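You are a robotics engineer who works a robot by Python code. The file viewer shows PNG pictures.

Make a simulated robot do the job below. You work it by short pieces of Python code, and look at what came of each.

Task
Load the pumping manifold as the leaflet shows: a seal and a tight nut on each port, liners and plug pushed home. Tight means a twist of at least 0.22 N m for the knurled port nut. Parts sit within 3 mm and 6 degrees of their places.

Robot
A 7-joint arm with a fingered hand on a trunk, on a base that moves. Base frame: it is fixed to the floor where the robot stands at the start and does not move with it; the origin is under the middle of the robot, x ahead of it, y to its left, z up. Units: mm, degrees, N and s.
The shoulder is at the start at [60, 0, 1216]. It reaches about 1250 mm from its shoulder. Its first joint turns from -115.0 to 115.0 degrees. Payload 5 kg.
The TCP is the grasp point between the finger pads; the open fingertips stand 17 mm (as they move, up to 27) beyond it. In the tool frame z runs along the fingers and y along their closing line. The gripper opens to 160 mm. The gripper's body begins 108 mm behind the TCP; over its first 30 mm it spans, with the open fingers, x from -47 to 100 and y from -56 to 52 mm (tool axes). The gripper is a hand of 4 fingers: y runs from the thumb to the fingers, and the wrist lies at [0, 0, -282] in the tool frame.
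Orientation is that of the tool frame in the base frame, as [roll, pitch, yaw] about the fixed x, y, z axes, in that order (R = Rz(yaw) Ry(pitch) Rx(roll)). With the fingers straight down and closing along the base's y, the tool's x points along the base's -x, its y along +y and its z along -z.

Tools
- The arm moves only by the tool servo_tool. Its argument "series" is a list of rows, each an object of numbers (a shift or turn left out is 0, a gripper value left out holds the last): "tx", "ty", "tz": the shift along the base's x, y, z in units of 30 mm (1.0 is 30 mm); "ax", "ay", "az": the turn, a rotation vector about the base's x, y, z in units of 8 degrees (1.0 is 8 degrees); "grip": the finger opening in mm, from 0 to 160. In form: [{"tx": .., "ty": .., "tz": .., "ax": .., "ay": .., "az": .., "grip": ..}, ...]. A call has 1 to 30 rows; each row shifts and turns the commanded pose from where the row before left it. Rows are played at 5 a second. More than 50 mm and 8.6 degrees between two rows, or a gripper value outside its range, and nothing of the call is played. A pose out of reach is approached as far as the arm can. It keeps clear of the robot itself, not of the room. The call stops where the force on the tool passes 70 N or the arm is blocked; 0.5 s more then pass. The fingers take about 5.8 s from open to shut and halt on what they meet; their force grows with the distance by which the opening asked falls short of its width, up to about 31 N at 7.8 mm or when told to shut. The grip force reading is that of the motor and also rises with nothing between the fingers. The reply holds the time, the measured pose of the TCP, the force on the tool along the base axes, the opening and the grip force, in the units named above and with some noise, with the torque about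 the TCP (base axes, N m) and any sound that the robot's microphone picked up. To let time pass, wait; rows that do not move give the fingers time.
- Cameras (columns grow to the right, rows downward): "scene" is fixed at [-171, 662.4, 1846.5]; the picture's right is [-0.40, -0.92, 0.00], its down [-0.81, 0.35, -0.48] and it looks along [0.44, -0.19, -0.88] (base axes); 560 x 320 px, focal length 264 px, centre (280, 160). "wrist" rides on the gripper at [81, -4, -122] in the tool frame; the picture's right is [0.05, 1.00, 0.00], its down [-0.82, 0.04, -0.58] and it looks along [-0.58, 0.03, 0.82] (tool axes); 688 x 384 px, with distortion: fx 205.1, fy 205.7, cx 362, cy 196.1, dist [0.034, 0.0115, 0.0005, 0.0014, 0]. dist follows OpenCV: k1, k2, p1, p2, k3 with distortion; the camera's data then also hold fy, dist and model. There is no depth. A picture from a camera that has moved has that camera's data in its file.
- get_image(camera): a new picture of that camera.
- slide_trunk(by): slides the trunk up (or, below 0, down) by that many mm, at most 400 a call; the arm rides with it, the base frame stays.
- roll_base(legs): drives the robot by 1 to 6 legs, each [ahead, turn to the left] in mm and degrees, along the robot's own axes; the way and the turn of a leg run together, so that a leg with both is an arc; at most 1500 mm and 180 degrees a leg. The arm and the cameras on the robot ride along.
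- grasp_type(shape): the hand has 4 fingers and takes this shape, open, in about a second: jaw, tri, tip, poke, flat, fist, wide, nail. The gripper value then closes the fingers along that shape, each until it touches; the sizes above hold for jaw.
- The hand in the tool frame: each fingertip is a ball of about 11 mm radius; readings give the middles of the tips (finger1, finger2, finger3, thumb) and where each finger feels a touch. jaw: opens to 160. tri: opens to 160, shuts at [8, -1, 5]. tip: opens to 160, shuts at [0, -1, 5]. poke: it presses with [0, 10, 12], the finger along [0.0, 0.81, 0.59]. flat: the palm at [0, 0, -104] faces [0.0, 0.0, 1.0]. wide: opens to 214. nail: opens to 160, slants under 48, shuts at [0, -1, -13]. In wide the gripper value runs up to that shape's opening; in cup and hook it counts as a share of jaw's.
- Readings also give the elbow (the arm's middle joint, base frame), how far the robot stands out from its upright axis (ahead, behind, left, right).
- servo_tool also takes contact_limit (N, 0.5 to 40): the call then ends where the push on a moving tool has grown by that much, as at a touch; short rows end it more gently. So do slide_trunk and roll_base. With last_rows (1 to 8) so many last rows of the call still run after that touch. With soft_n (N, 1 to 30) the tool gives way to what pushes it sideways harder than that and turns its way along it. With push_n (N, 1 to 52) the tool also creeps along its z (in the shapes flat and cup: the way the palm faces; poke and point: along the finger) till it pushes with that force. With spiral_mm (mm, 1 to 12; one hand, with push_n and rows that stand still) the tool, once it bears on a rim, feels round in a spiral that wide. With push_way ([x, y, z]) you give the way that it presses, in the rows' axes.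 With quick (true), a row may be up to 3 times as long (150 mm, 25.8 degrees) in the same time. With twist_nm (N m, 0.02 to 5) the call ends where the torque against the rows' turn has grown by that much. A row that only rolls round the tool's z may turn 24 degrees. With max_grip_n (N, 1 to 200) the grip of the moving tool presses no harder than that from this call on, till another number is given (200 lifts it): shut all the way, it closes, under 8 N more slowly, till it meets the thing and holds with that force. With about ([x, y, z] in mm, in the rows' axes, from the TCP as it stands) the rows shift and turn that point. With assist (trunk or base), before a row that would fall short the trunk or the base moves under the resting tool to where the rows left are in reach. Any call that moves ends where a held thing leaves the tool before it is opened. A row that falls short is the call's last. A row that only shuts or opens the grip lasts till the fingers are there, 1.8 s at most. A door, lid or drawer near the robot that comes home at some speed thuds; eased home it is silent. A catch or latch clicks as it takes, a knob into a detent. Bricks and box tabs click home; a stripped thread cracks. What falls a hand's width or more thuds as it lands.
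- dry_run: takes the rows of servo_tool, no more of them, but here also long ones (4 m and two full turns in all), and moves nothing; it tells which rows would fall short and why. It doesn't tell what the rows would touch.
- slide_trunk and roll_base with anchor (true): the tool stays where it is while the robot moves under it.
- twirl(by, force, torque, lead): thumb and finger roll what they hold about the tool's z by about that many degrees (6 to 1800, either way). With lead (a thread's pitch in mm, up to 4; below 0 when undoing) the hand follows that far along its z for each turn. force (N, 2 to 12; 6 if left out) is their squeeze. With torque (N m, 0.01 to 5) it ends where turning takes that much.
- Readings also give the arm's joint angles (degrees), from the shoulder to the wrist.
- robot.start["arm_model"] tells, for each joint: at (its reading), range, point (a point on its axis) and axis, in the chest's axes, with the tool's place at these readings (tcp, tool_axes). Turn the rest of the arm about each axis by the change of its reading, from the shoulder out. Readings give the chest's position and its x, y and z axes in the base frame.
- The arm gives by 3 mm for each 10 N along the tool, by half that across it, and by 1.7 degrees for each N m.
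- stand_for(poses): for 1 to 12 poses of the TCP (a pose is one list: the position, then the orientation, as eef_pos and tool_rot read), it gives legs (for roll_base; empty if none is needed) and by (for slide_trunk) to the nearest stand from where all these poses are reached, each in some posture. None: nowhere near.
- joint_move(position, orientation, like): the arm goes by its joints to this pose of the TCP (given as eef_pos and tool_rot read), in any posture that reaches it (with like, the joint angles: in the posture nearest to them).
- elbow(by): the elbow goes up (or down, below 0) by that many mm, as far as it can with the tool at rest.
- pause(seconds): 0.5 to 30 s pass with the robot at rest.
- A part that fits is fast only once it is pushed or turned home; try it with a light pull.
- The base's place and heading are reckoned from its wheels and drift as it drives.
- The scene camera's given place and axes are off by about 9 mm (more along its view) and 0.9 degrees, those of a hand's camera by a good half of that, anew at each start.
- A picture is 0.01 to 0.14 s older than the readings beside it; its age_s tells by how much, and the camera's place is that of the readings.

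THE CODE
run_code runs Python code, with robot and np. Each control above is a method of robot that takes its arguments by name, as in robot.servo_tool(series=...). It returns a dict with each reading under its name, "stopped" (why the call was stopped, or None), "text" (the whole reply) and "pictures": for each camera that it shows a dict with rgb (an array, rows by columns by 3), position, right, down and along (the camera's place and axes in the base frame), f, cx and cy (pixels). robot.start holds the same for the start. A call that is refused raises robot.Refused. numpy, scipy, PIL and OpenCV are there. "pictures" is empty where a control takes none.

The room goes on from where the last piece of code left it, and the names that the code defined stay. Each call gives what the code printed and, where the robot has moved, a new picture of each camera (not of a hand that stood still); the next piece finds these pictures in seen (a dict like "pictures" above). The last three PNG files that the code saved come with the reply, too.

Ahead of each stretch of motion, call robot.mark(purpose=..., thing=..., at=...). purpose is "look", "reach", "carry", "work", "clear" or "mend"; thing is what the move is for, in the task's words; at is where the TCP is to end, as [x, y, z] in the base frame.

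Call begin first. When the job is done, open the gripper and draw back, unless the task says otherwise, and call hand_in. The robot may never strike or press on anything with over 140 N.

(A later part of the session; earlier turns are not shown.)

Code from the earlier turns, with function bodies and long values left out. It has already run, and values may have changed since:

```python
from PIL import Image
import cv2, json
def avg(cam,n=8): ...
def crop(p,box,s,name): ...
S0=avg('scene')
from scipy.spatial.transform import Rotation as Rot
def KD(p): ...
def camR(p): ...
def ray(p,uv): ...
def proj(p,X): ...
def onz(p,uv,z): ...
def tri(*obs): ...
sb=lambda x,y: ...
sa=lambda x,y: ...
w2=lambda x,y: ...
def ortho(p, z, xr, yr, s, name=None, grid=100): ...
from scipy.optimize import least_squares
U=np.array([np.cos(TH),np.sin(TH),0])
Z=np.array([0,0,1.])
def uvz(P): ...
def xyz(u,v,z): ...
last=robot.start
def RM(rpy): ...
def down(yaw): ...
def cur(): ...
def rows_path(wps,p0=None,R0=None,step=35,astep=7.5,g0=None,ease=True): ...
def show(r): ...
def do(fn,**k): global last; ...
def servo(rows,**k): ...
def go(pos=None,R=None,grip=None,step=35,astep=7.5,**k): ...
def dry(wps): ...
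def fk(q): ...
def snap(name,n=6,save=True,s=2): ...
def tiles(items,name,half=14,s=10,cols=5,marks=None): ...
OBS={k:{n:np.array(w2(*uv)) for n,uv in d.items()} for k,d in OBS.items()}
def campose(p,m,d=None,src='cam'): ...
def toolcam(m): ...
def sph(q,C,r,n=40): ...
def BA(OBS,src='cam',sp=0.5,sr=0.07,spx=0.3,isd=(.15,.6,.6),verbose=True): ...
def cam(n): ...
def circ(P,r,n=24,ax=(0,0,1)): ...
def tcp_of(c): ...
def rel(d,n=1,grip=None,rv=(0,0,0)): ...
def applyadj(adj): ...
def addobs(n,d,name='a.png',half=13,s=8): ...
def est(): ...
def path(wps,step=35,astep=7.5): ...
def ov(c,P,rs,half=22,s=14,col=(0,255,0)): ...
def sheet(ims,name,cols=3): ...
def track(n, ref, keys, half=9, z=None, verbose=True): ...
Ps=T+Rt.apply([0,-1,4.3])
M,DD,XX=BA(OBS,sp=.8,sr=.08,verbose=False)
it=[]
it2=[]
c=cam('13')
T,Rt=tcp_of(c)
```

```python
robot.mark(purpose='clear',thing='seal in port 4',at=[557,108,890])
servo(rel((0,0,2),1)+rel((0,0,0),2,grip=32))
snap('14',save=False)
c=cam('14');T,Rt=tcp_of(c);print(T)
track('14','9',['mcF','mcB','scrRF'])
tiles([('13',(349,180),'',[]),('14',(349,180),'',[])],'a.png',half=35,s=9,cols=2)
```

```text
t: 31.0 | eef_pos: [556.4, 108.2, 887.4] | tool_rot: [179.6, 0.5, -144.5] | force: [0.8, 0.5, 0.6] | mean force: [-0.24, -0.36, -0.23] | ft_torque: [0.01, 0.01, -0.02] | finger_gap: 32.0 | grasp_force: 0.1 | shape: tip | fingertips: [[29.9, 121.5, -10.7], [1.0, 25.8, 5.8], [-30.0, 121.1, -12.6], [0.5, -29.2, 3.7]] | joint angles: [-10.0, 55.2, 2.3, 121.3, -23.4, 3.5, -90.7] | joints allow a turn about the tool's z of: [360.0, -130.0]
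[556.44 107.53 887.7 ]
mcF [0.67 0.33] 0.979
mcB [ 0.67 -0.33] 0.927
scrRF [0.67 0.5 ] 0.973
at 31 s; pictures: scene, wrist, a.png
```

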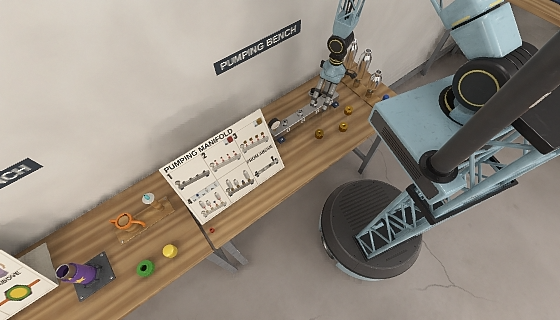

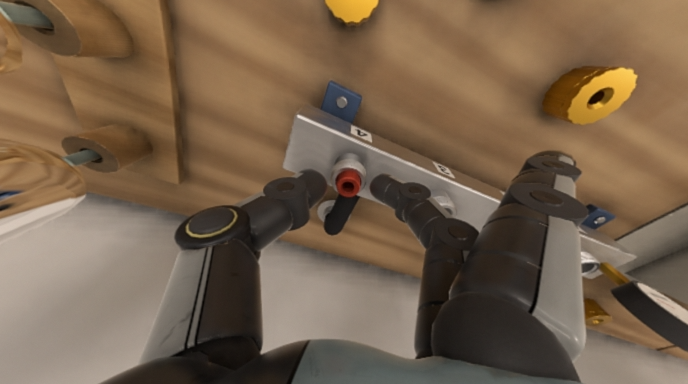

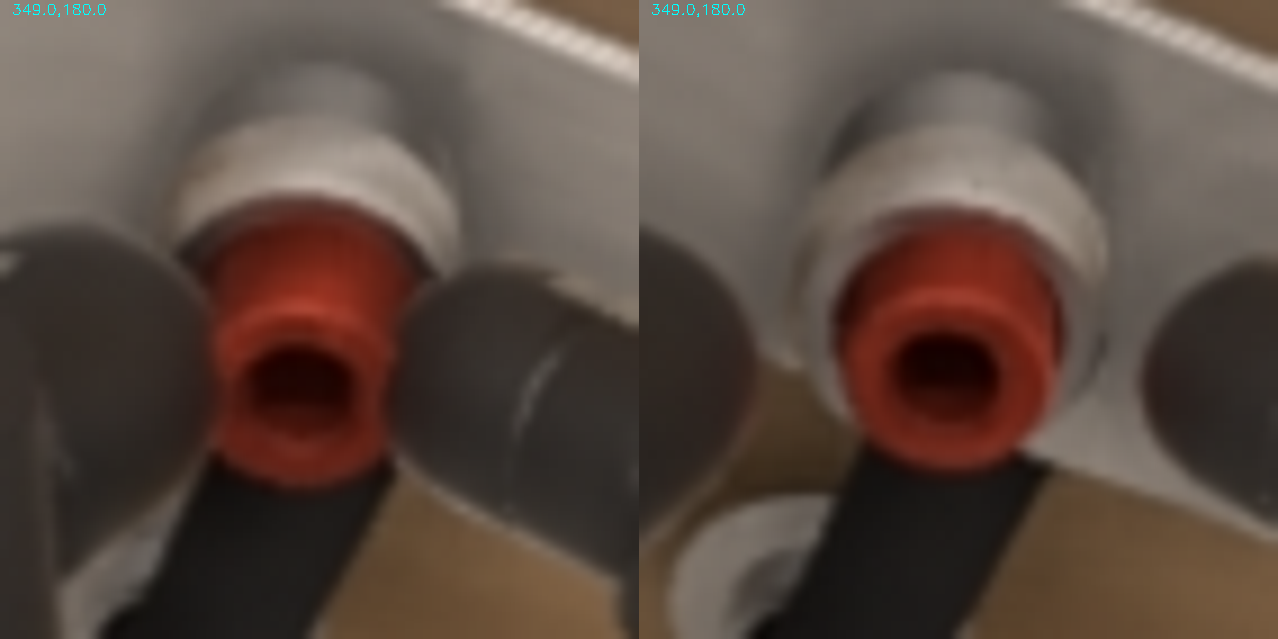

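```python
T,_=est()
servo(path([(T+25*Z,None,None,13),((520,150,985),down(20),None),((450,230,1030),down(15),None)]))
snap('15')
# scene camera calibration from known points
SP=[(XX['p1'],sb(240,772)),(XX['p2'],sb(360,695)),(XX['p3'],sb(477,620)),(XX['p4'],sb(592,548)),(XX['n1'],sb(750,672)),(XX['n2'],sb(710,803)),(XX['n3'],sb(515,858)),(XX['sA']-5*Z,sb(900,758)),(XX['mcB'],sb(622,513)),(XX['mcF'],sb(670,557)),(XX['rackc'],sb(636,400)),(XX['rscr'],sb(1020,702)),(XX['scrRF'],sb(648,633)),(XX['scrLF'],sb(214,915)),(XX['signB'],(299.5,31.5))]
def scam(x,p=None):
    q=dict(S0 if p is None else p);Mx=Rot.from_rotvec(x[3:],degrees=True).as_matrix()@camR(S0);q.update(position=S0['position']+x[:3],right=Mx[:,0],down=Mx[:,1],along=Mx[:,2]);return q
s=least_squares(lambda x:np.r_[((proj(scam(x),[a for a,b in SP])-np.array([b for a,b in SP]))/.4).ravel(),x[:3]/10,x[3:]/.9],np.zeros(6),loss='soft_l1');SX=s.x;print(SX,s.fun)
SC=scam(SX)
for n,uv,z in [('sealB',sa(492,1079),814),('leafBL',sa(420,1040),804),('leafBR',sa(1078,575),804),('leafTR',sa(880,108),1060),('leafTL',sa(70,597),1060),('truss foot',(367,243),280),('basec',(372,226),280),('base edge',(322,226),280),('other table',(530,12),800)]:
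    P=onz(SC,uv,z);print(n,P,uvz(P))
print(last['text'])
```

```text
t: 33.4 | eef_pos: [449.0, 230.5, 1029.3] | tool_rot: [-179.5, -0.1, -165.3] | force: [0.1, -0.2, -1.0] | ft_torque: [0.0, 0.05, 0.03] | finger_gap: 32.0 | grasp_force: 0.0 | shape: tip | fingertips: [[29.9, 121.5, -10.7], [1.0, 25.8, 5.8], [-29.9, 122.5, -11.9], [0.5, -29.2, 3.7]] | joint angles: [-29.2, 35.7, 1.8, 133.9, -7.8, 10.7, -66.2] | joints allow a turn about the tool's z of: [310.0, -170.0]
[-4.62  3.05  5.91  0.75  0.11  0.05] [-0.83 -0.43 -0.2  -0.31 -0.15  0.13 -0.91  0.53  0.74 -0.14 -0.02  0.47  0.22  0.78  0.39 -0.38 -0.76 -0.24  1.42  1.09 -1.23 -0.08  0.67 -0.59 -0.34 -0.36
 -0.11 -0.33  1.33  0.3  -0.46  0.3   0.59  0.83  0.13  0.06]
sealB [165.02 826.3  814.  ] [373.26 755.44 814.  ]
leafBL [201.37 855.5  804.  ] [415.93 774.23 804.  ]
leafBR [308.12 449.91 804.  ] [414.07 354.84 804.  ]
leafTR [ 455.72  488.89 1060.  ] [ 566.72  354.28 1060.  ]
leafTL [ 349.87  894.73 1060.  ] [ 569.52  773.68 1060.  ]
truss foot [-93.33 104.03 280.  ] [-63.22 124.64 280.  ]
basec [-21.1   24.31 280.  ] [-14.09  28.94 280.  ]
base edge [ 96.57 296.03 280.  ] [169.9  260.95 280.  ]
other table [  691.18 -1421.63   800.  ] [  299.68 -1552.08   800.  ]
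t: 33.4
eef_pos: [449.0, 230.5, 1029.3]
tool_rot: [-179.5, -0.1, -165.3]
force: [0.1, -0.2, -1.0]
ft_torque: [0.0, 0.05, 0.03]
finger_gap: 32.0
grasp_force: 0.0
shape: tip
fingertips: [[29.9, 121.5, -10.7], [1.0, 25.8, 5.8], [-29.9, 122.5, -11.9], [0.5, -29.2, 3.7]]
joint angles: [-29.2, 35.7, 1.8, 133.9, -7.8, 10.7, -66.2]
elbow: [346.1, 160.1, 1755.3]
joints allow a turn about the tool's z of: [310.0, -170.0]
trunk travel left (down, up): [-732.0, 258.0]
robot x, y, heading: [1.7, -0.5, -0.1]
stands out: [514.0, 310.0, 374.0, 350.0]
chest position: [1.2, 0.1, 1377.4]
chest axes: [[1.0, -0.0002, -0.0005], [0.0002, 1.0, 0.0001], [0.0005, -0.0001, 1.0]]
at 33 s; pictures: scene, wrist, w_15.png
```

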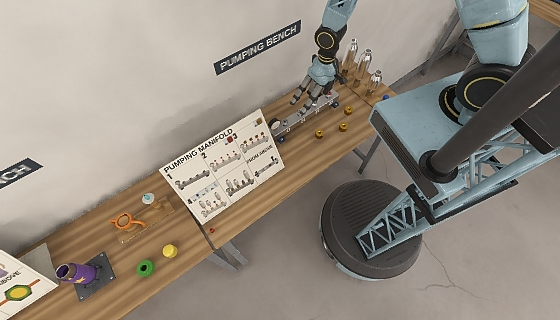

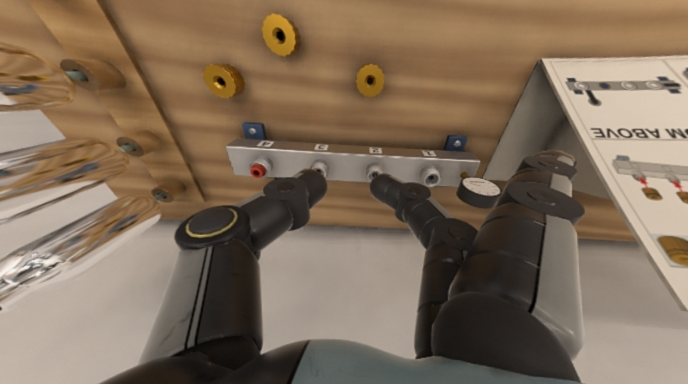

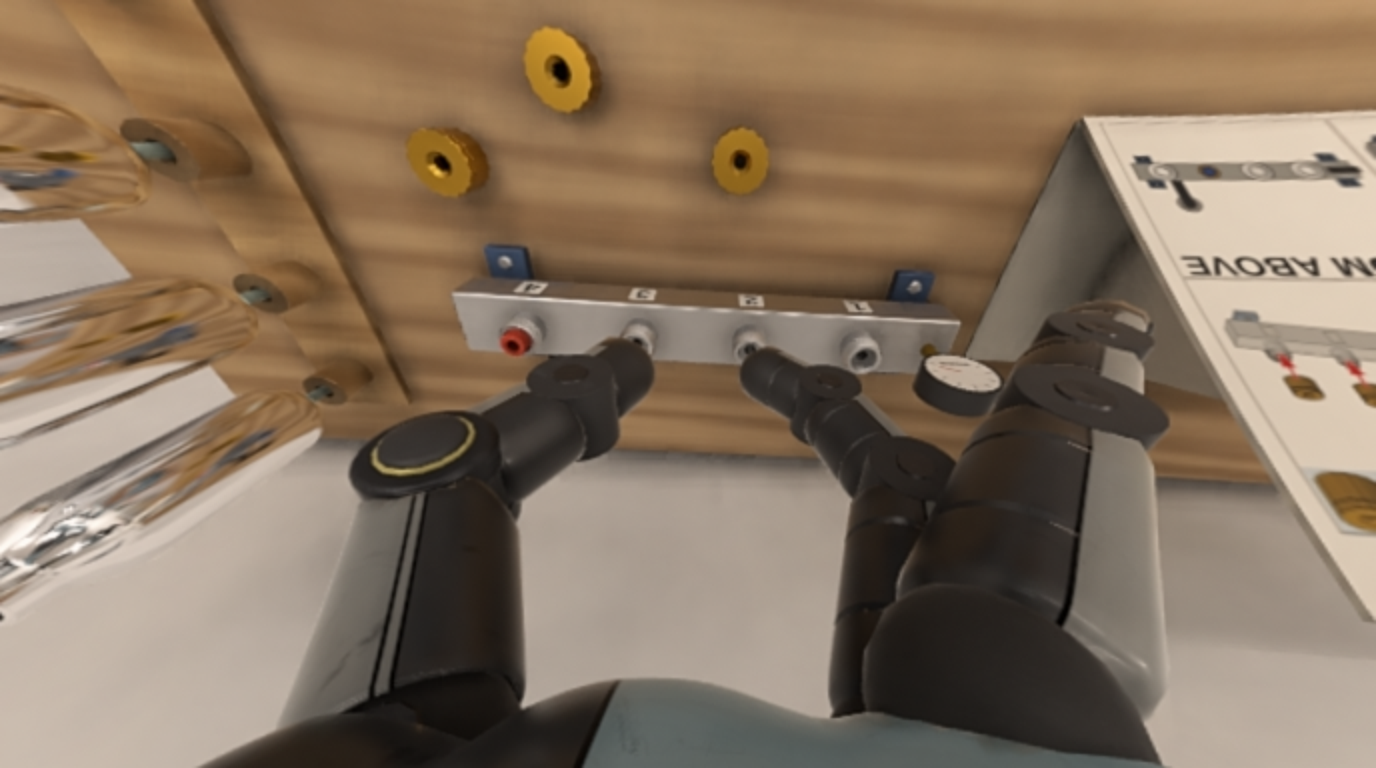

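```python
robot.mark(purpose='reach',thing='seal',at=[165,826,818])
w=[(xyz(452,220,1028),down(15),None),(xyz(450,570,1015),down(15),None)]
w2_=[(xyz(390,735,930),down(42),None),(xyz(373.3,755.4,860),down(45),None)]
dry(w+w2_+[(xyz(373.3,755.4,816),down(45),None)])
servo(path(w)); snap('16')
def leaf(c,s=3):
    O=xyz(415.9,774.2,805);ex=xyz(414.1,354.8,805)-O;ey=xyz(569.5,773.7,1060)-O
    W=int(420*s);H=int(297*s)
    a,b=np.meshgrid(np.linspace(-.02,1.02,W),np.linspace(1.02,-.02,H))
    P=O+a.reshape(-1,1)*ex+b.reshape(-1,1)*ey
    cc=(P-c['position'])@camR(c);K,D=KD(c);x=cc[:,0]/cc[:,2];y=cc[:,1]/cc[:,2];r2=x*x+y*y;k=1+D[0]*r2+D[1]*r2**2
    u=K[0,0]*(x*k+2*D[2]*x*y+D[3]*(r2+2*x*x))+K[0,2]; v=K[1,1]*(y*k+D[2]*(r2+2*y*y)+2*D[3]*x*y)+K[1,2]
    return cv2.remap(c['rgb'],u.reshape(H,W).astype(np.float32),v.reshape(H,W).astype(np.float32),cv2.INTER_CUBIC)
Image.fromarray(leaf(cam('16'))).save('a.png')
```

```text
every row is in reach
fingertips at the last pose, as now bent (base frame): [[60.0, 891.0, 828.0], [148.0, 845.0, 811.0], [101.0, 934.0, 829.0], [187.0, 806.0, 813.0]]
t: 36.9 | eef_pos: [286.8, 667.3, 1016.6] | tool_rot: [-179.9, 0.1, -165.0] | force: [-0.2, -0.5, -0.9] | ft_torque: [0.03, -0.01, 0.03] | finger_gap: 32.0 | grasp_force: 0.0 | shape: tip | fingertips: [[29.9, 121.5, -10.7], [1.0, 25.8, 5.8], [-29.9, 122.5, -11.9], [0.5, -29.2, 3.7]] | joint angles: [-73.2, 50.9, -2.6, 95.6, 3.4, 33.6, -36.4] | joints allow a turn about the tool's z of: [190.0, -180.0]
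at 37 s; pictures: scene, wrist, w_16.png, a.png
```

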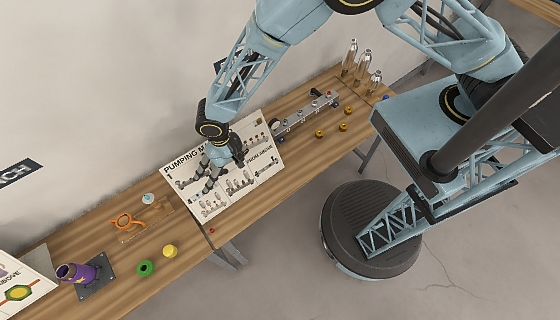

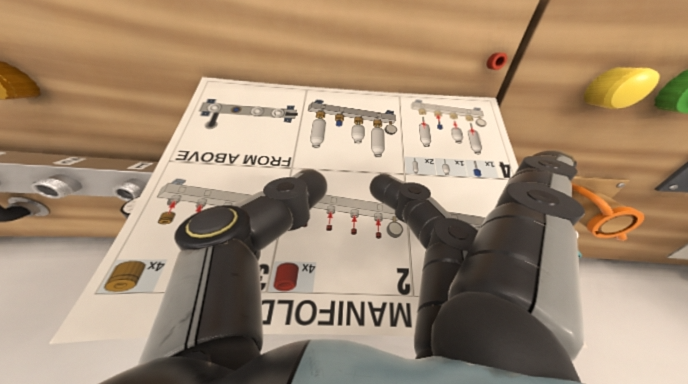

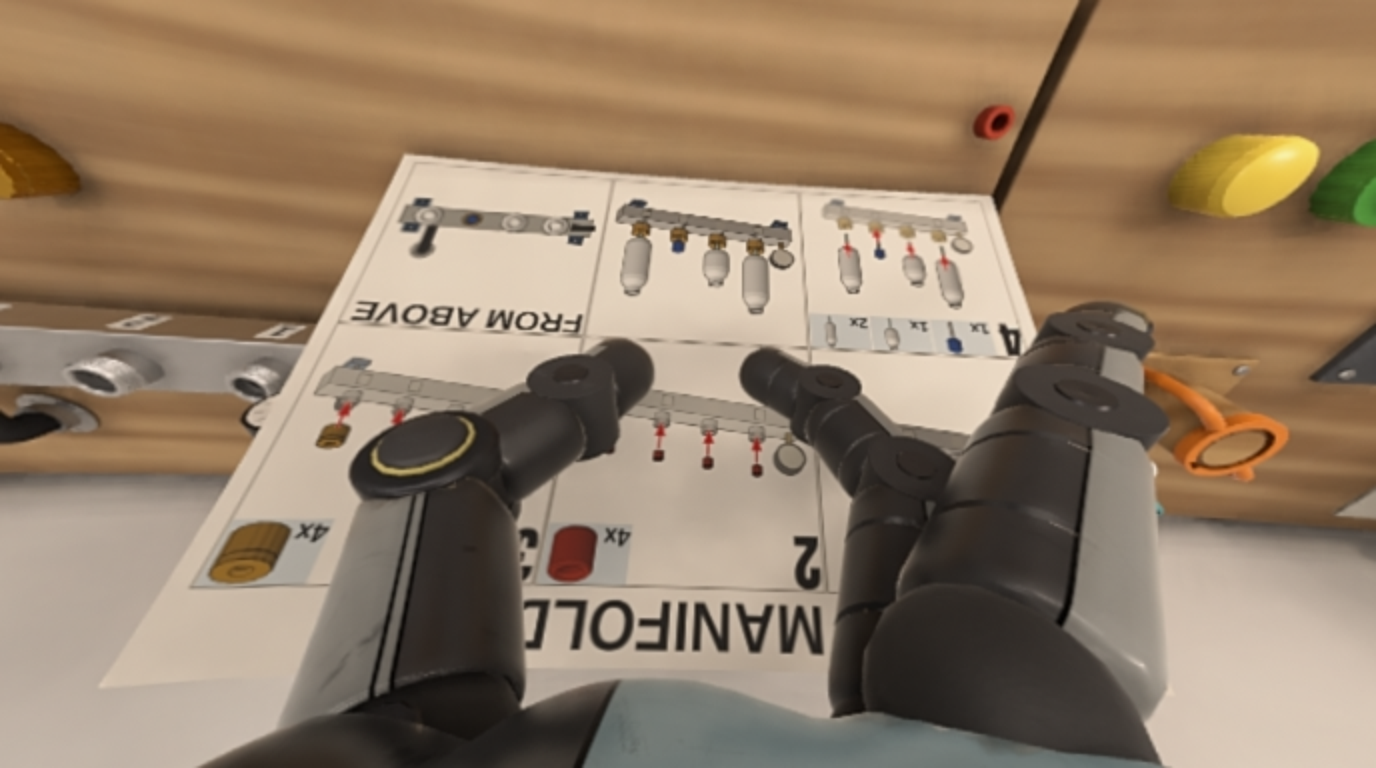

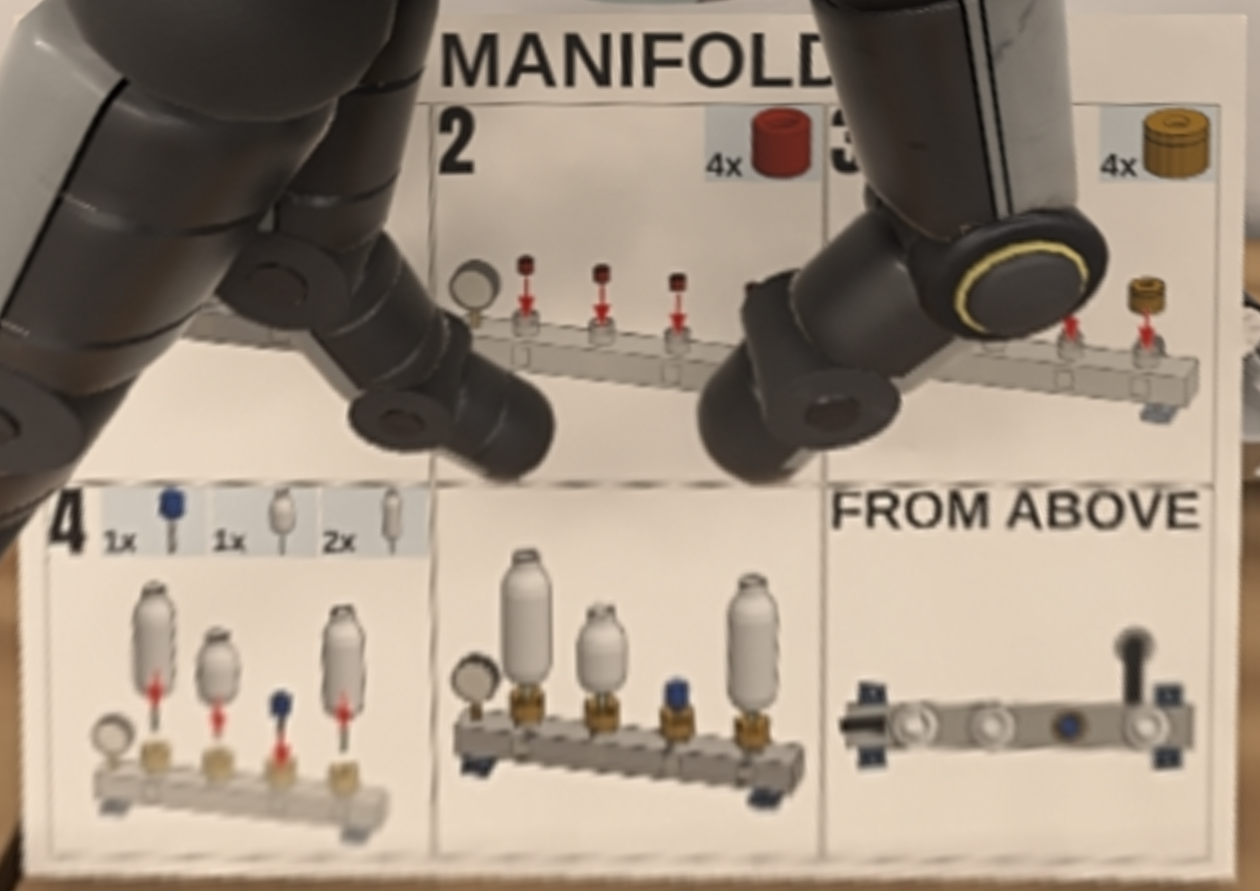

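```python
from scipy.spatial import ConvexHull
from scipy.ndimage import map_coordinates,gaussian_filter
def redness(c):
    f=c.get('rgbf',c['rgb'].astype(float)); return (f[...,0]-f[...,1])/(f[...,0]+f[...,1]+20)
def hullsd(pts,G):
    E=ConvexHull(pts).equations; return (G@E[:,:2].T+E[:,2]).max(1)
def fitseal(n,P0,zt=814.,h=14.,save='s.png'):
    c=cam(n);r=redness(c);P0=np.array([P0[0],P0[1],zt],float)
    u0=proj(c,P0-h/2*Z)[0]
    nl,lab,st,cen=cv2.connectedComponentsWithStats((r>.3).astype(np.uint8))
    k=min([i for i in range(1,nl) if st[i,4]>8],key=lambda i:np.linalg.norm(cen[i]-u0))
    P0=onz(c,cen[k],zt-h/2)+h/2*Z
    x,y,w,hh=st[k,:4];ys,xs=np.mgrid[max(y-3,0):min(y+hh+3,384),max(x-3,0):min(x+w+3,688)];G=np.c_[xs.ravel(),ys.ravel()].astype(float)
    m=np.clip((r[ys,xs].ravel()-.2)/.2,0,1)
    def model(x):
        P=np.array([x[0],x[1],zt]);return np.vstack([circ(P,8.9,32),circ(P-h*Z,8.9,32)])
    s=least_squares(lambda x:1/(1+np.exp((hullsd(proj(c,model(x)),G)-x[2])/.4))-m,[P0[0],P0[1],0],x_scale=[1,1,1],diff_step=None)
    P=np.array([s.x[0],s.x[1],zt]);T,Rt=tcp_of(c)
    print('seal',P,uvz(P),'dil',round(s.x[2],2),'TCP',T,'d',P-T)
    if save: tiles([(n,proj(c,P)[0],n,proj(c,np.vstack([circ(P,9),circ(P,5),circ(P-h*Z,9)])))],save,half=22,s=10,cols=1)
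    return P,T
fitseal('7',XX['sA'],save=None)
PB,_=fitseal('16',(165,826))
servo(path([(xyz(395,720,935),down(38),None),(np.r_[PB[:2],865],down(45),None),(np.r_[PB[:2],840],down(45),None,13)]))
snap('17'); PB,T=fitseal('17',PB)
```

```text
seal [380.41 -21.49 814.  ] [ 361.88 -119.22  814.  ] dil -0.21 TCP [380.49 -21.32 819.07] d [-0.08 -0.17 -5.07]
seal [164.46 825.03 814.  ] [372.39 754.35 814.  ] dil -0.49 TCP [ 286.97  666.14 1017.02] d [-122.51  158.89 -203.02]
t: 39.6 | eef_pos: [165.0, 826.2, 839.6] | tool_rot: [179.6, -0.1, -135.0] | force: [0.0, -0.1, -0.1] | ft_torque: [0.01, -0.06, -0.01] | finger_gap: 32.0 | grasp_force: 0.0 | shape: tip | fingertips: [[29.9, 121.5, -10.7], [1.0, 25.8, 5.8], [-29.9, 122.5, -11.9], [0.5, -29.2, 3.7]] | joint angles: [-80.5, 77.7, 3.9, 61.3, -5.3, 40.9, -49.7] | joints allow a turn about the tool's z of: [220.0, -140.0]
seal [163.13 827.02 814.  ] [371.62 756.62 814.  ] dil -0.29 TCP [165.68 825.43 839.56] d [ -2.54   1.59 -25.56]
at 40 s; pictures: scene, wrist, w_17.png, s.png
```

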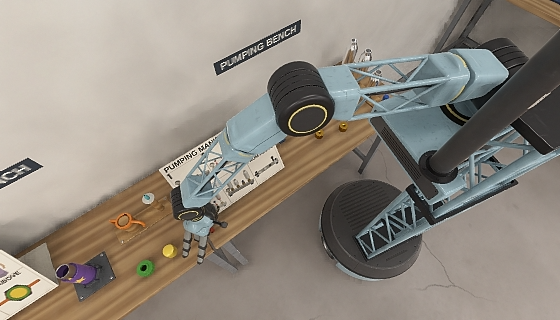

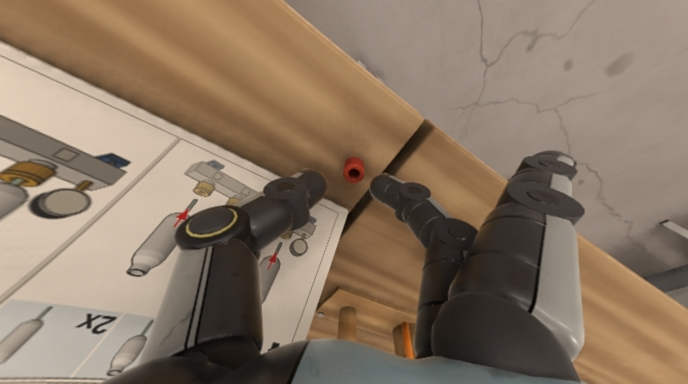

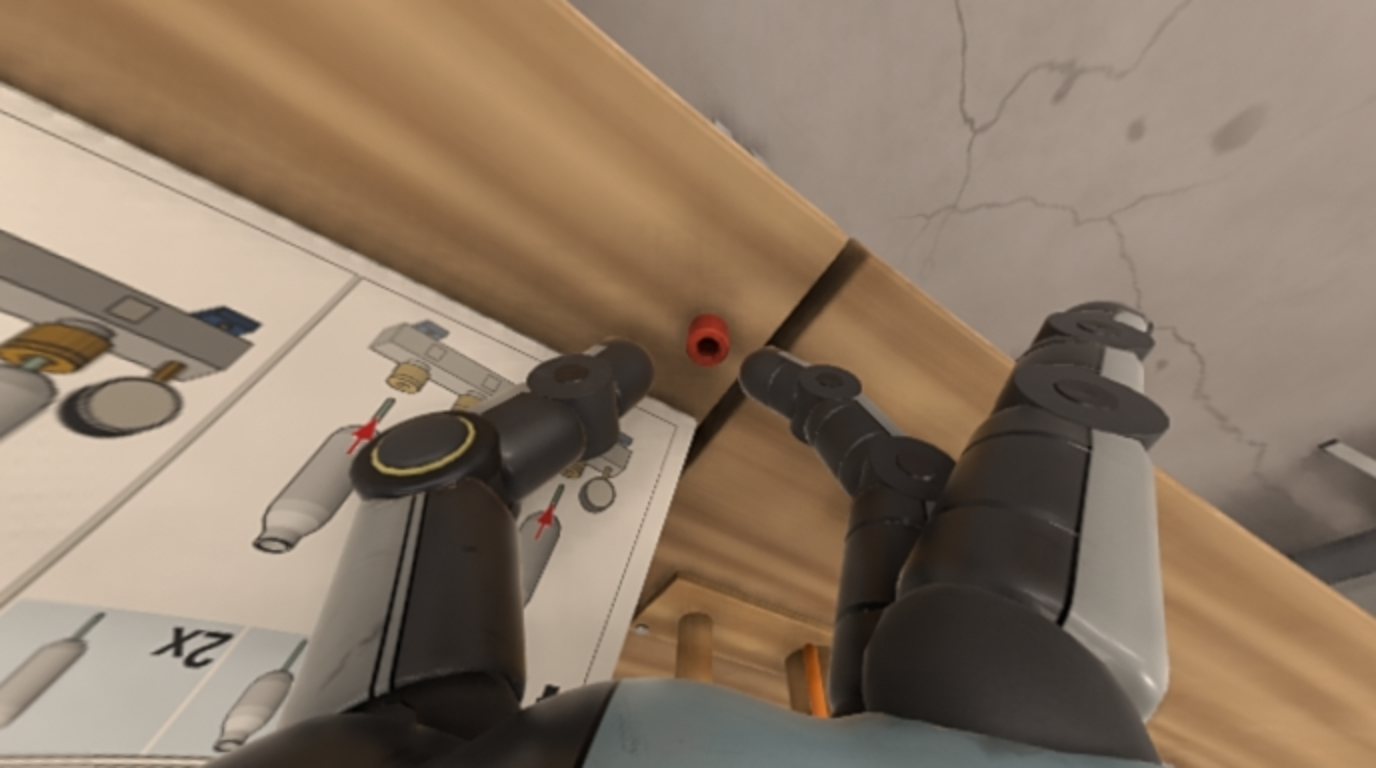

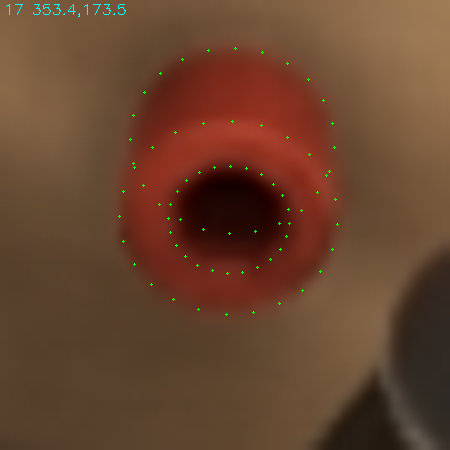

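```python
def lower_on_seal(n,P,n2,zt=818.6):
    T,Rt=tcp_of(cam(n)); d=P-Rt.apply([0,-.7,0])-T; dz=zt-(T[2]+last['eef_pos'][2])/2
    servo(rel((d[0],d[1],-6),1)+rel((0,0,dz+6+3),3)+rel((0,0,-3),2),contact_limit=4)
    snap(n2,save=False); P,T=fitseal(n2,P,save=None); print('in tool',tcp_of(cam(n2))[1].inv().apply(P-T))
    tiles([('7',(349,185),'7',[]),(n2,(349,185),n2,[])],'a.png',half=45,s=6,cols=2)
    return P
PB=lower_on_seal('17',PB,'18')
```

```text
t: 41.5 | eef_pos: [163.6, 827.9, 818.6] | tool_rot: [179.6, -0.1, -135.0] | force: [0.1, -0.1, 1.3] | ft_torque: [-0.02, -0.08, 0.01] | finger_gap: 31.8 | grasp_force: 0.0 | shape: tip | fingertips: [[29.9, 121.5, -10.7], [1.0, 25.8, 5.8], [-29.9, 122.5, -11.9], [-0.4, -27.9, 3.6]] | touch: [-, -, -, [-1.1, -31.8, 18.0]] | joint angles: [-80.8, 80.1, 4.0, 59.1, -5.5, 40.9, -49.4] | joints allow a turn about the tool's z of: [240.0, -140.0] | stopped in row 6: the force on the tool changed by as much as was asked; the commanded pose now lies on the row's line, as far along as the tool got
STOPPED: stopped in row 6: the force on the tool changed by as much as was asked; the commanded pose now lies on the row's line, as far along as the tool got
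seal [165.2  827.28 814.  ] [373.68 756.33 814.  ] dil -0.13 TCP [163.99 827.62 819.31] d [ 1.2  -0.35 -5.31]
in tool [-0.61 -1.13  5.3 ]
at 42 s; pictures: scene, wrist, a.png
```

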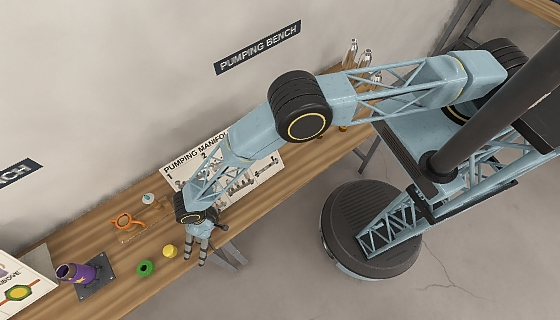

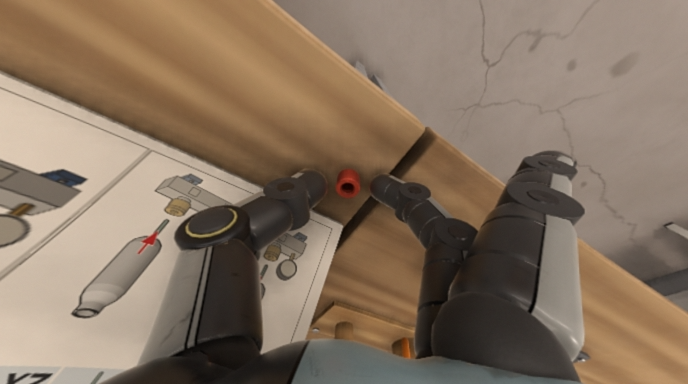

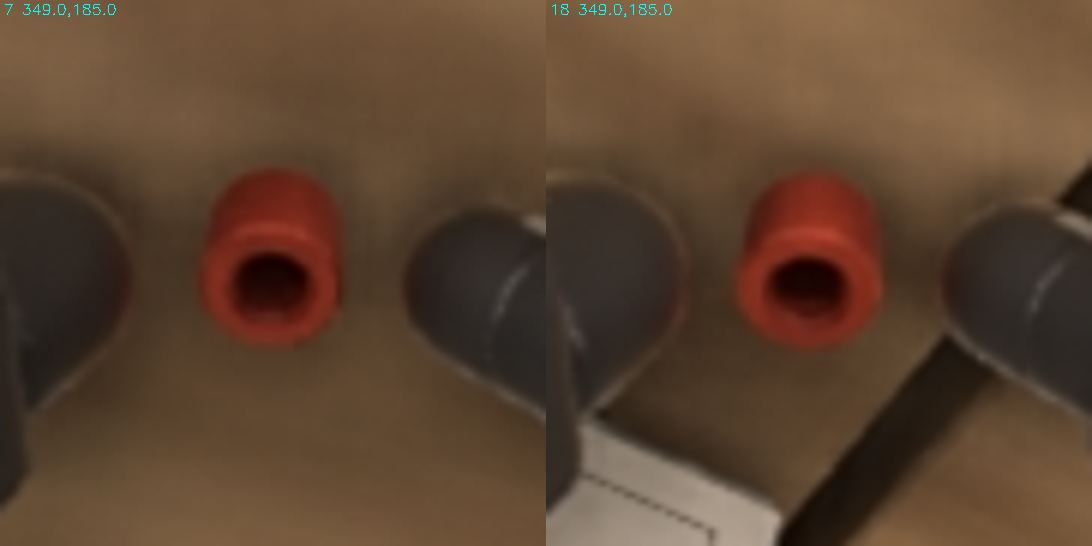

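```python
servo(rel((0,0,0),3,grip=0),max_grip_n=6)
robot.mark(purpose='carry',thing='seal to port 1',at=[492,370,889])
if 11<last['finger_gap']<18:
    servo(rel((0,0,24),3))
snap('19',save=False)
tiles([('9',(349,185),'9',[]),('19',(349,185),'19',[])],'a.png',half=45,s=6,cols=2)
G,e=tri((cam('15'),w2(963,373)),(cam('9'),w2(1298,578)));print(G,uvz(G),e)
for n,uv in [('15',w2(925,364)),('15',w2(1001,381)),('9',w2(1227,531))]:
    o,d=ray(cam(n),uv);P=o+d*((G-o)@U)/(d@U);print(uvz(P))
```

```text
t: 43.6 | eef_pos: [163.8, 827.8, 818.9] | tool_rot: [179.7, -0.2, -135.1] | force: [0.0, 0.4, 1.5] | mean force: [0.64, -0.63, 1.75] | ft_torque: [-0.05, -0.03, -0.01] | finger_gap: 12.3 | grasp_force: 6.2 | shape: tip | fingertips: [[29.8, 107.3, -2.5], [0.2, 15.5, 6.0], [-30.2, 107.6, -0.9], [0.3, -20.3, 2.7]] | touch: [-, [-0.7, 7.0, 6.0], -, [1.6, -12.6, 8.8]] | joint angles: [-80.8, 80.0, 3.9, 59.1, -5.5, 40.9, -49.4] | joints allow a turn about the tool's z of: [240.0, -140.0]
t: 44.8 | eef_pos: [160.9, 827.8, 842.2] | tool_rot: [179.6, 0.0, -135.1] | force: [0.6, -0.8, 0.9] | ft_torque: [-0.02, 0.02, -0.02] | finger_gap: 12.2 | grasp_force: 6.4 | shape: tip | fingertips: [[30.3, 101.0, 1.7], [0.3, 14.6, 7.2], [-29.7, 105.8, 0.6], [0.3, -20.3, 2.7]] | touch: [-, [-1.3, 7.1, 6.4], -, [1.2, -9.5, 5.0]] | joint angles: [-80.7, 77.5, 4.1, 61.4, -5.6, 41.0, -49.2] | joints allow a turn about the tool's z of: [220.0, -150.0]
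[467.74 424.11 900.93] [561.57 288.6  900.93] [array([-0. ,  0.1]), array([ 0.1, -0.2])]
[561.57 266.14 889.67]
[561.57 310.62 909.51]
[561.57 275.32 878.35]
at 45 s; pictures: scene, wrist, a.png
```

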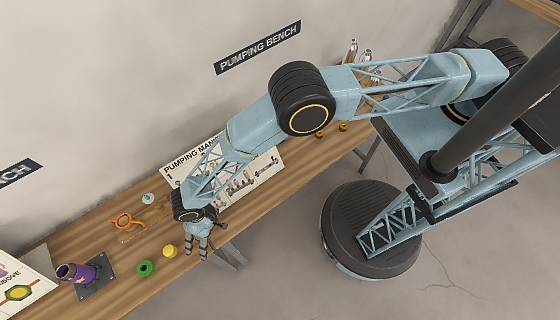

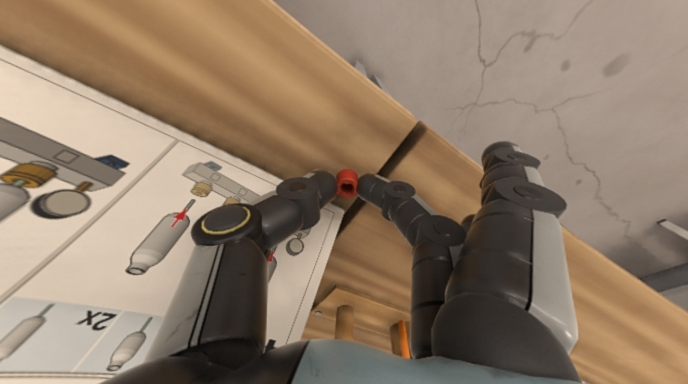

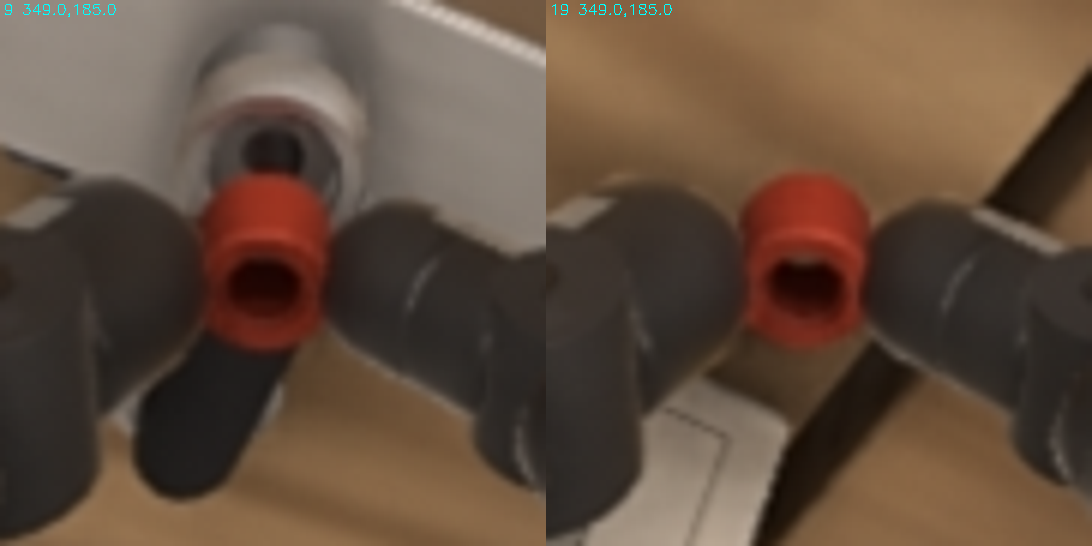

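```python
P1=XX['p1']; YM=14.0
tgt=P1-down(104).apply([0,-1,0])
w=[(xyz(375,735,885),down(48),None),(xyz(385,450,930),down(72),None),(xyz(420,270,945),down(95),None),(xyz(530,226,945),down(104),None)]
dry(w+[(np.r_[tgt[:2],905],down(104),None)])
servo(path(w,step=40)); snap('20')
```

```text
every row is in reach
fingertips at the last pose, as now bent (base frame): [[402.0, 316.0, 904.0], [478.0, 366.0, 899.0], [383.0, 373.0, 905.0], [512.0, 375.0, 902.0]]
t: 49.0 | eef_pos: [455.5, 357.4, 946.4] | tool_rot: [-179.7, 0.1, -75.9] | force: [-0.3, 0.0, -0.1] | ft_torque: [-0.03, -0.03, -0.01] | finger_gap: 12.2 | grasp_force: 6.2 | shape: tip | fingertips: [[30.5, 98.9, 2.8], [0.3, 14.6, 7.2], [-29.7, 105.8, 0.6], [0.3, -20.3, 2.7]] | touch: [-, [-1.2, 7.4, 5.5], -, [1.6, -9.7, 4.2]] | joint angles: [-30.9, 49.6, 12.9, 120.6, -44.3, 14.1, -111.3] | joints allow a turn about the tool's z of: [360.0, -80.0]
at 49 s; pictures: scene, wrist, w_20.png
```

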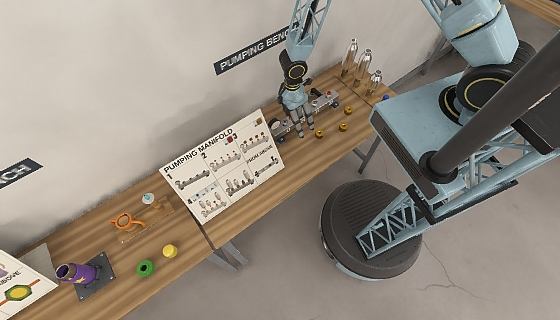

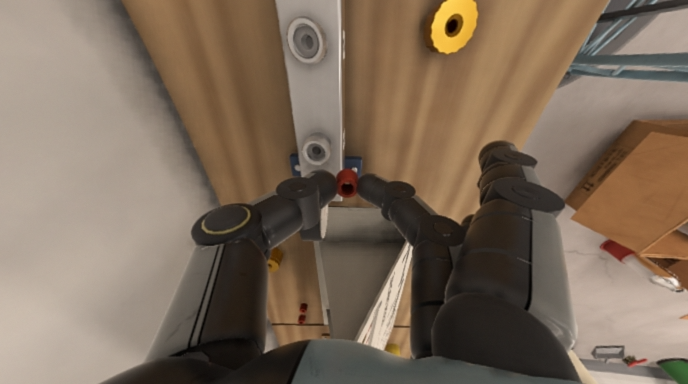

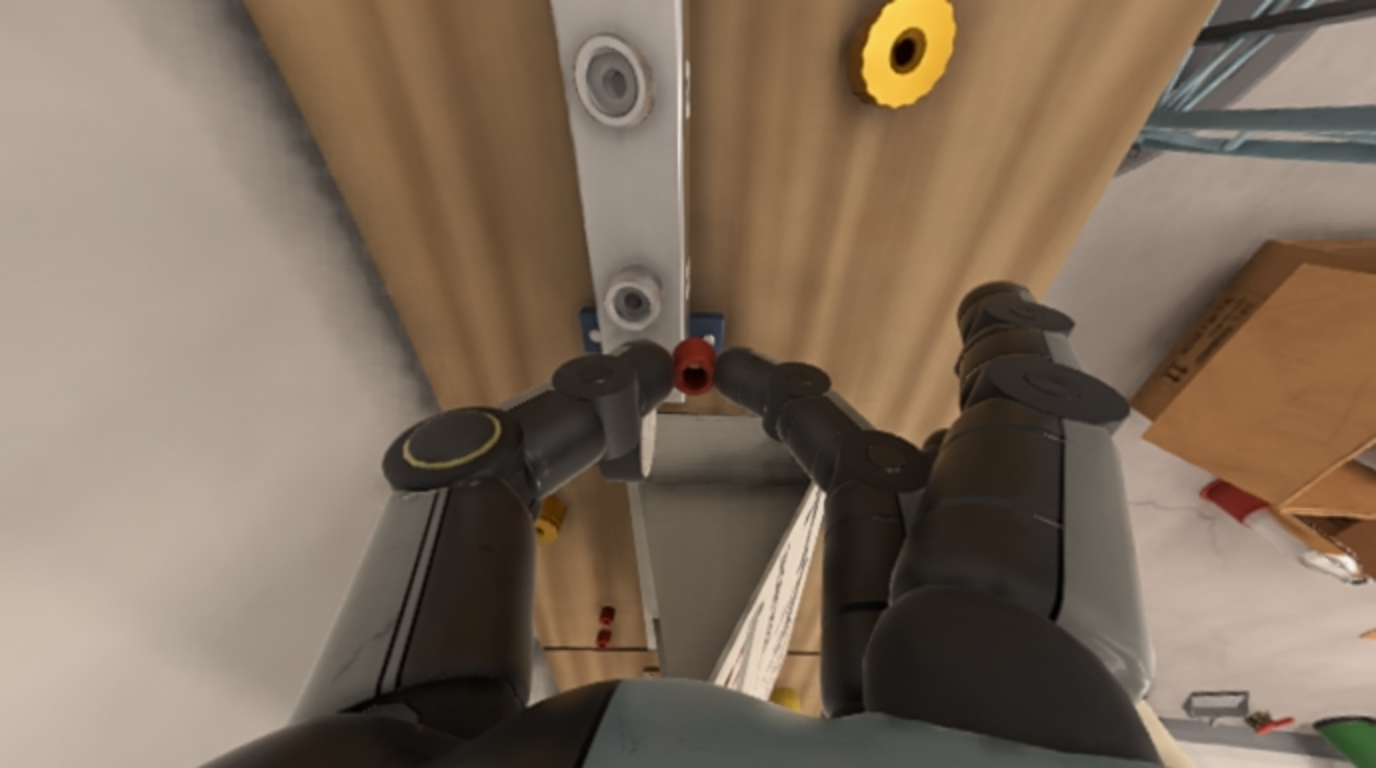

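```python
addobs('20',{'p2':(610,81),'p1':(631,305),'n3':(909,50),'scrLF':(709,340),'scrLB':(594,336),'mcLF':(684,402)},name=None)
addobs('15',{'p1':(864,356),'n3':(741,162),'n2':(557,70),'n1':(438,163),'scrLF':(914,287),'scrRF':(504,262),'mcF':(453,292),'mcB':(469,350),'mcLF':(960,322)},name=None)
tiles([(n,d[n],k+'/'+n) for k,d in OBS.items() for n in('20','15') if n in d],'a.png',half=13,s=8,cols=6)
M,DD,XX=BA(OBS,sp=.8,sr=.08,verbose=False)
print(DD['20'],DD['15'])
for k in ('p1','p2','p3','p4','n1','n2','n3','mcLF'): print(k,XX[k],uvz(XX[k]))
c=cam('20')
sheet([ov(c,XX['p1'],(10,13),s=10),ov(c,XX['p2'],(10,13),s=10),ov(cam('15'),XX['p4']+8*Z,(5,9),s=10)],'b.png')
for uv in [w2(607,615),w2(604,638)]:
    P=onz(c,uv,807);print(P,uvz(P))
for nm,uv,z in [('box',(1265,240),0),('box',(1132,412),0),('box',(1376,240),0),('plate',(650,648),803),('plate',(630,490),803)]:
    P=onz(c,w2(*uv),z);print(nm,P,uvz(P))
```

```text
cam cost 141.80797335067132 dof 166 m [ 1.51  8.82 -1.93 -0.46  0.34 -0.06 -0.04  0.51 -0.33] sd [0.49 0.52 0.6  0.07 0.09 0.11 0.14 0.36 0.39]
[-0.4   0.13 -2.15 -0.03  0.   -0.07] [ 0.26 -0.13  0.55  0.03 -0.01 -0.05]
p1 [492.   369.09 870.09] [570.76 229.18 870.09]
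p2 [513.89 281.8  870.09] [569.32 139.19 870.09]
p3 [535.77 194.5  870.09] [567.86  49.2  870.09]
p4 [557.66 107.2  870.09] [566.4  -40.79 870.09]
n1 [462.71  37.91 826.87] [456.75 -83.14 826.87]
n2 [386.35 111.15 826.9 ] [401.95   7.37 826.9 ]
n3 [396.85 234.37 826.9 ] [443.99 123.67 826.9 ]
mcLF [449.68 438.41 846.86] [547.83 307.09 846.86]
[459.03 808.04 807.  ] [652.53 661.7  807.  ]
[454.73 865.51 807.  ] [663.24 718.32 807.  ]
box [-843.15  193.22    0.  ] [-764.41  404.85    0.  ]
box [-998.42  684.47    0.  ] [-787.24  919.55    0.  ]
box [-1056.79   140.76     0.  ] [-984.35  409.48    0.  ]
plate [391.03 885.22 803.  ] [606.81 753.85 803.  ]
plate [469.63 585.03 803.  ] [605.04 443.55 803.  ]
at 49 s; pictures: a.png, b.png
```

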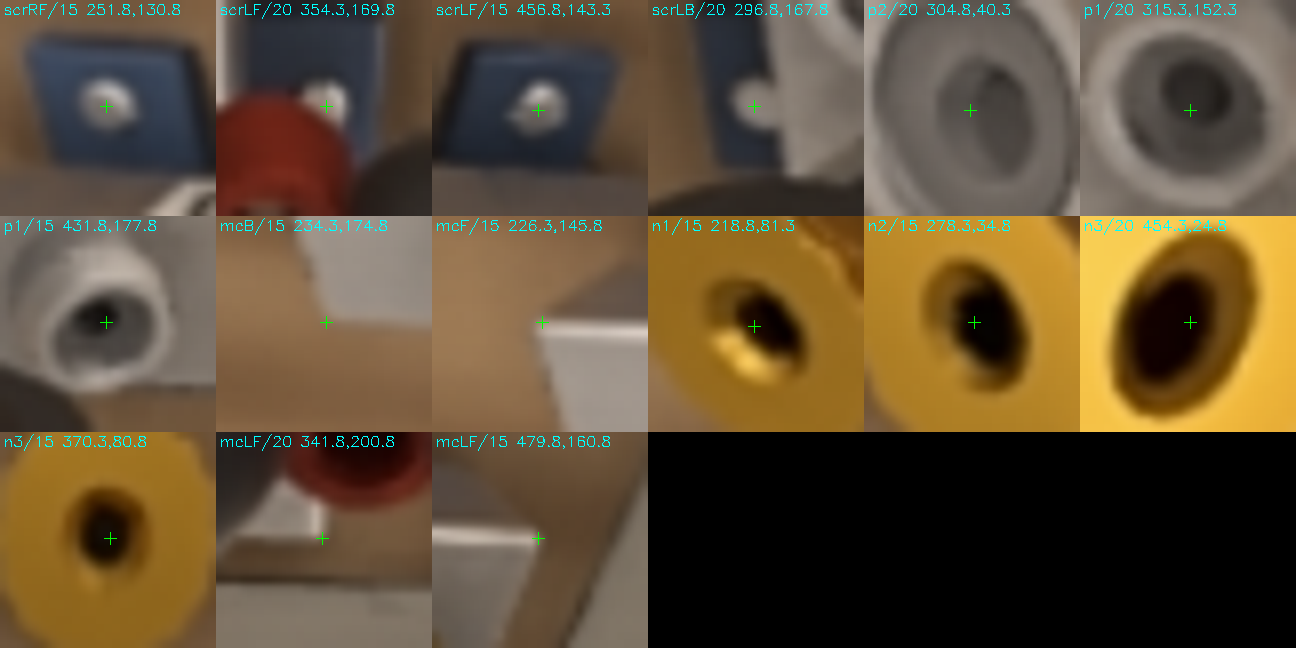

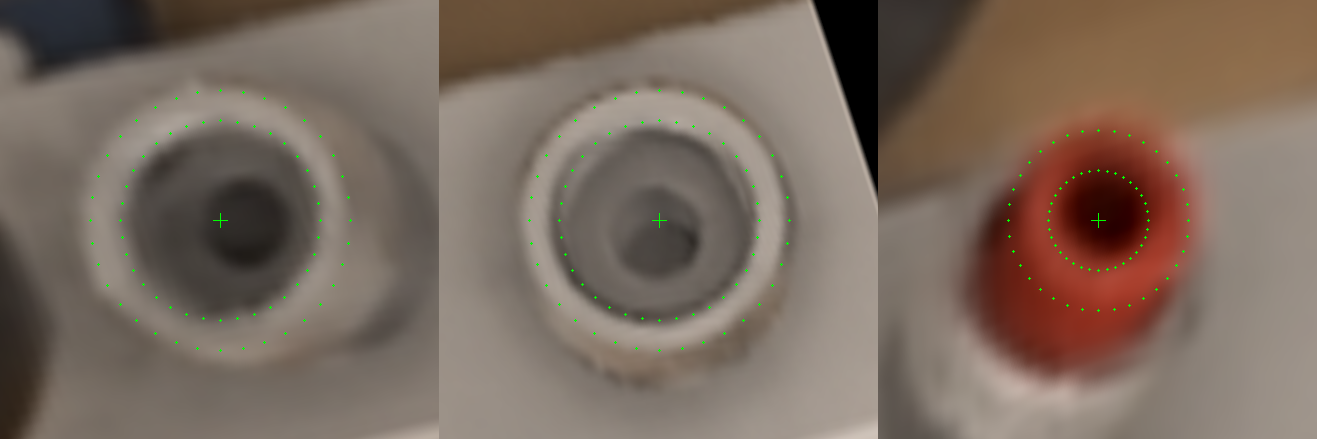

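```python
c=cam('20');T,Rt=tcp_of(c);SB=np.array([0,-1.3,18.3])
d=XX['p1']+9*Z-(T+Rt.apply(SB));print(d)
servo(rel((d[0],d[1],d[2]*.45),2)+rel((0,0,d[2]*.4),2)+rel((0,0,d[2]*.15),1))
def sealview(n,k,ref,keys):
    snap(n,save=False)
    o=track(n,ref,keys,half=15)
    c=cam(n);T,Rt=tcp_of(c);Pb=T+Rt.apply(SB);print('TCP',T,'port - seal bottom',XX[k]-Pb)
    sheet([ov(c,XX[k],(10,13),s=10),ov(c,Pb,(9,),s=10),ov(c,T+Rt.apply(SB-[0,0,14]),(5,9),s=10)],'b.png')
    tiles([('10',(349,180),'10',[]),(n,(349,180),n,[])],'a.png',half=35,s=9,cols=2)
    return XX[k]-Pb,o
d,o=sealview('21','p1','20',['p2','n3'])
```

```text
[ 34.56  13.11 -48.28]
t: 50.4 | eef_pos: [489.3, 370.1, 896.1] | tool_rot: [-179.7, 0.1, -75.9] | force: [-0.2, 0.2, 0.3] | ft_torque: [0.03, 0.04, -0.01] | finger_gap: 12.2 | grasp_force: 5.7 | shape: tip | fingertips: [[30.5, 98.9, 2.8], [0.3, 14.6, 7.2], [-29.7, 105.8, 0.6], [0.3, -20.3, 2.7]] | touch: [-, [-1.5, 7.8, 6.2], -, [0.6, -10.0, 4.7]] | joint angles: [-30.2, 56.4, 12.3, 113.8, -45.6, 14.4, -112.2] | joints allow a turn about the tool's z of: [360.0, -80.0]
p2 [-0.5   0.83] 0.391
n3 [-0.33  1.17] 0.282
TCP [489.27 367.97 896.44] port - seal bottom [ 1.41  0.8  -8.05]
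at 50 s; pictures: scene, wrist, b.png, a.png
```

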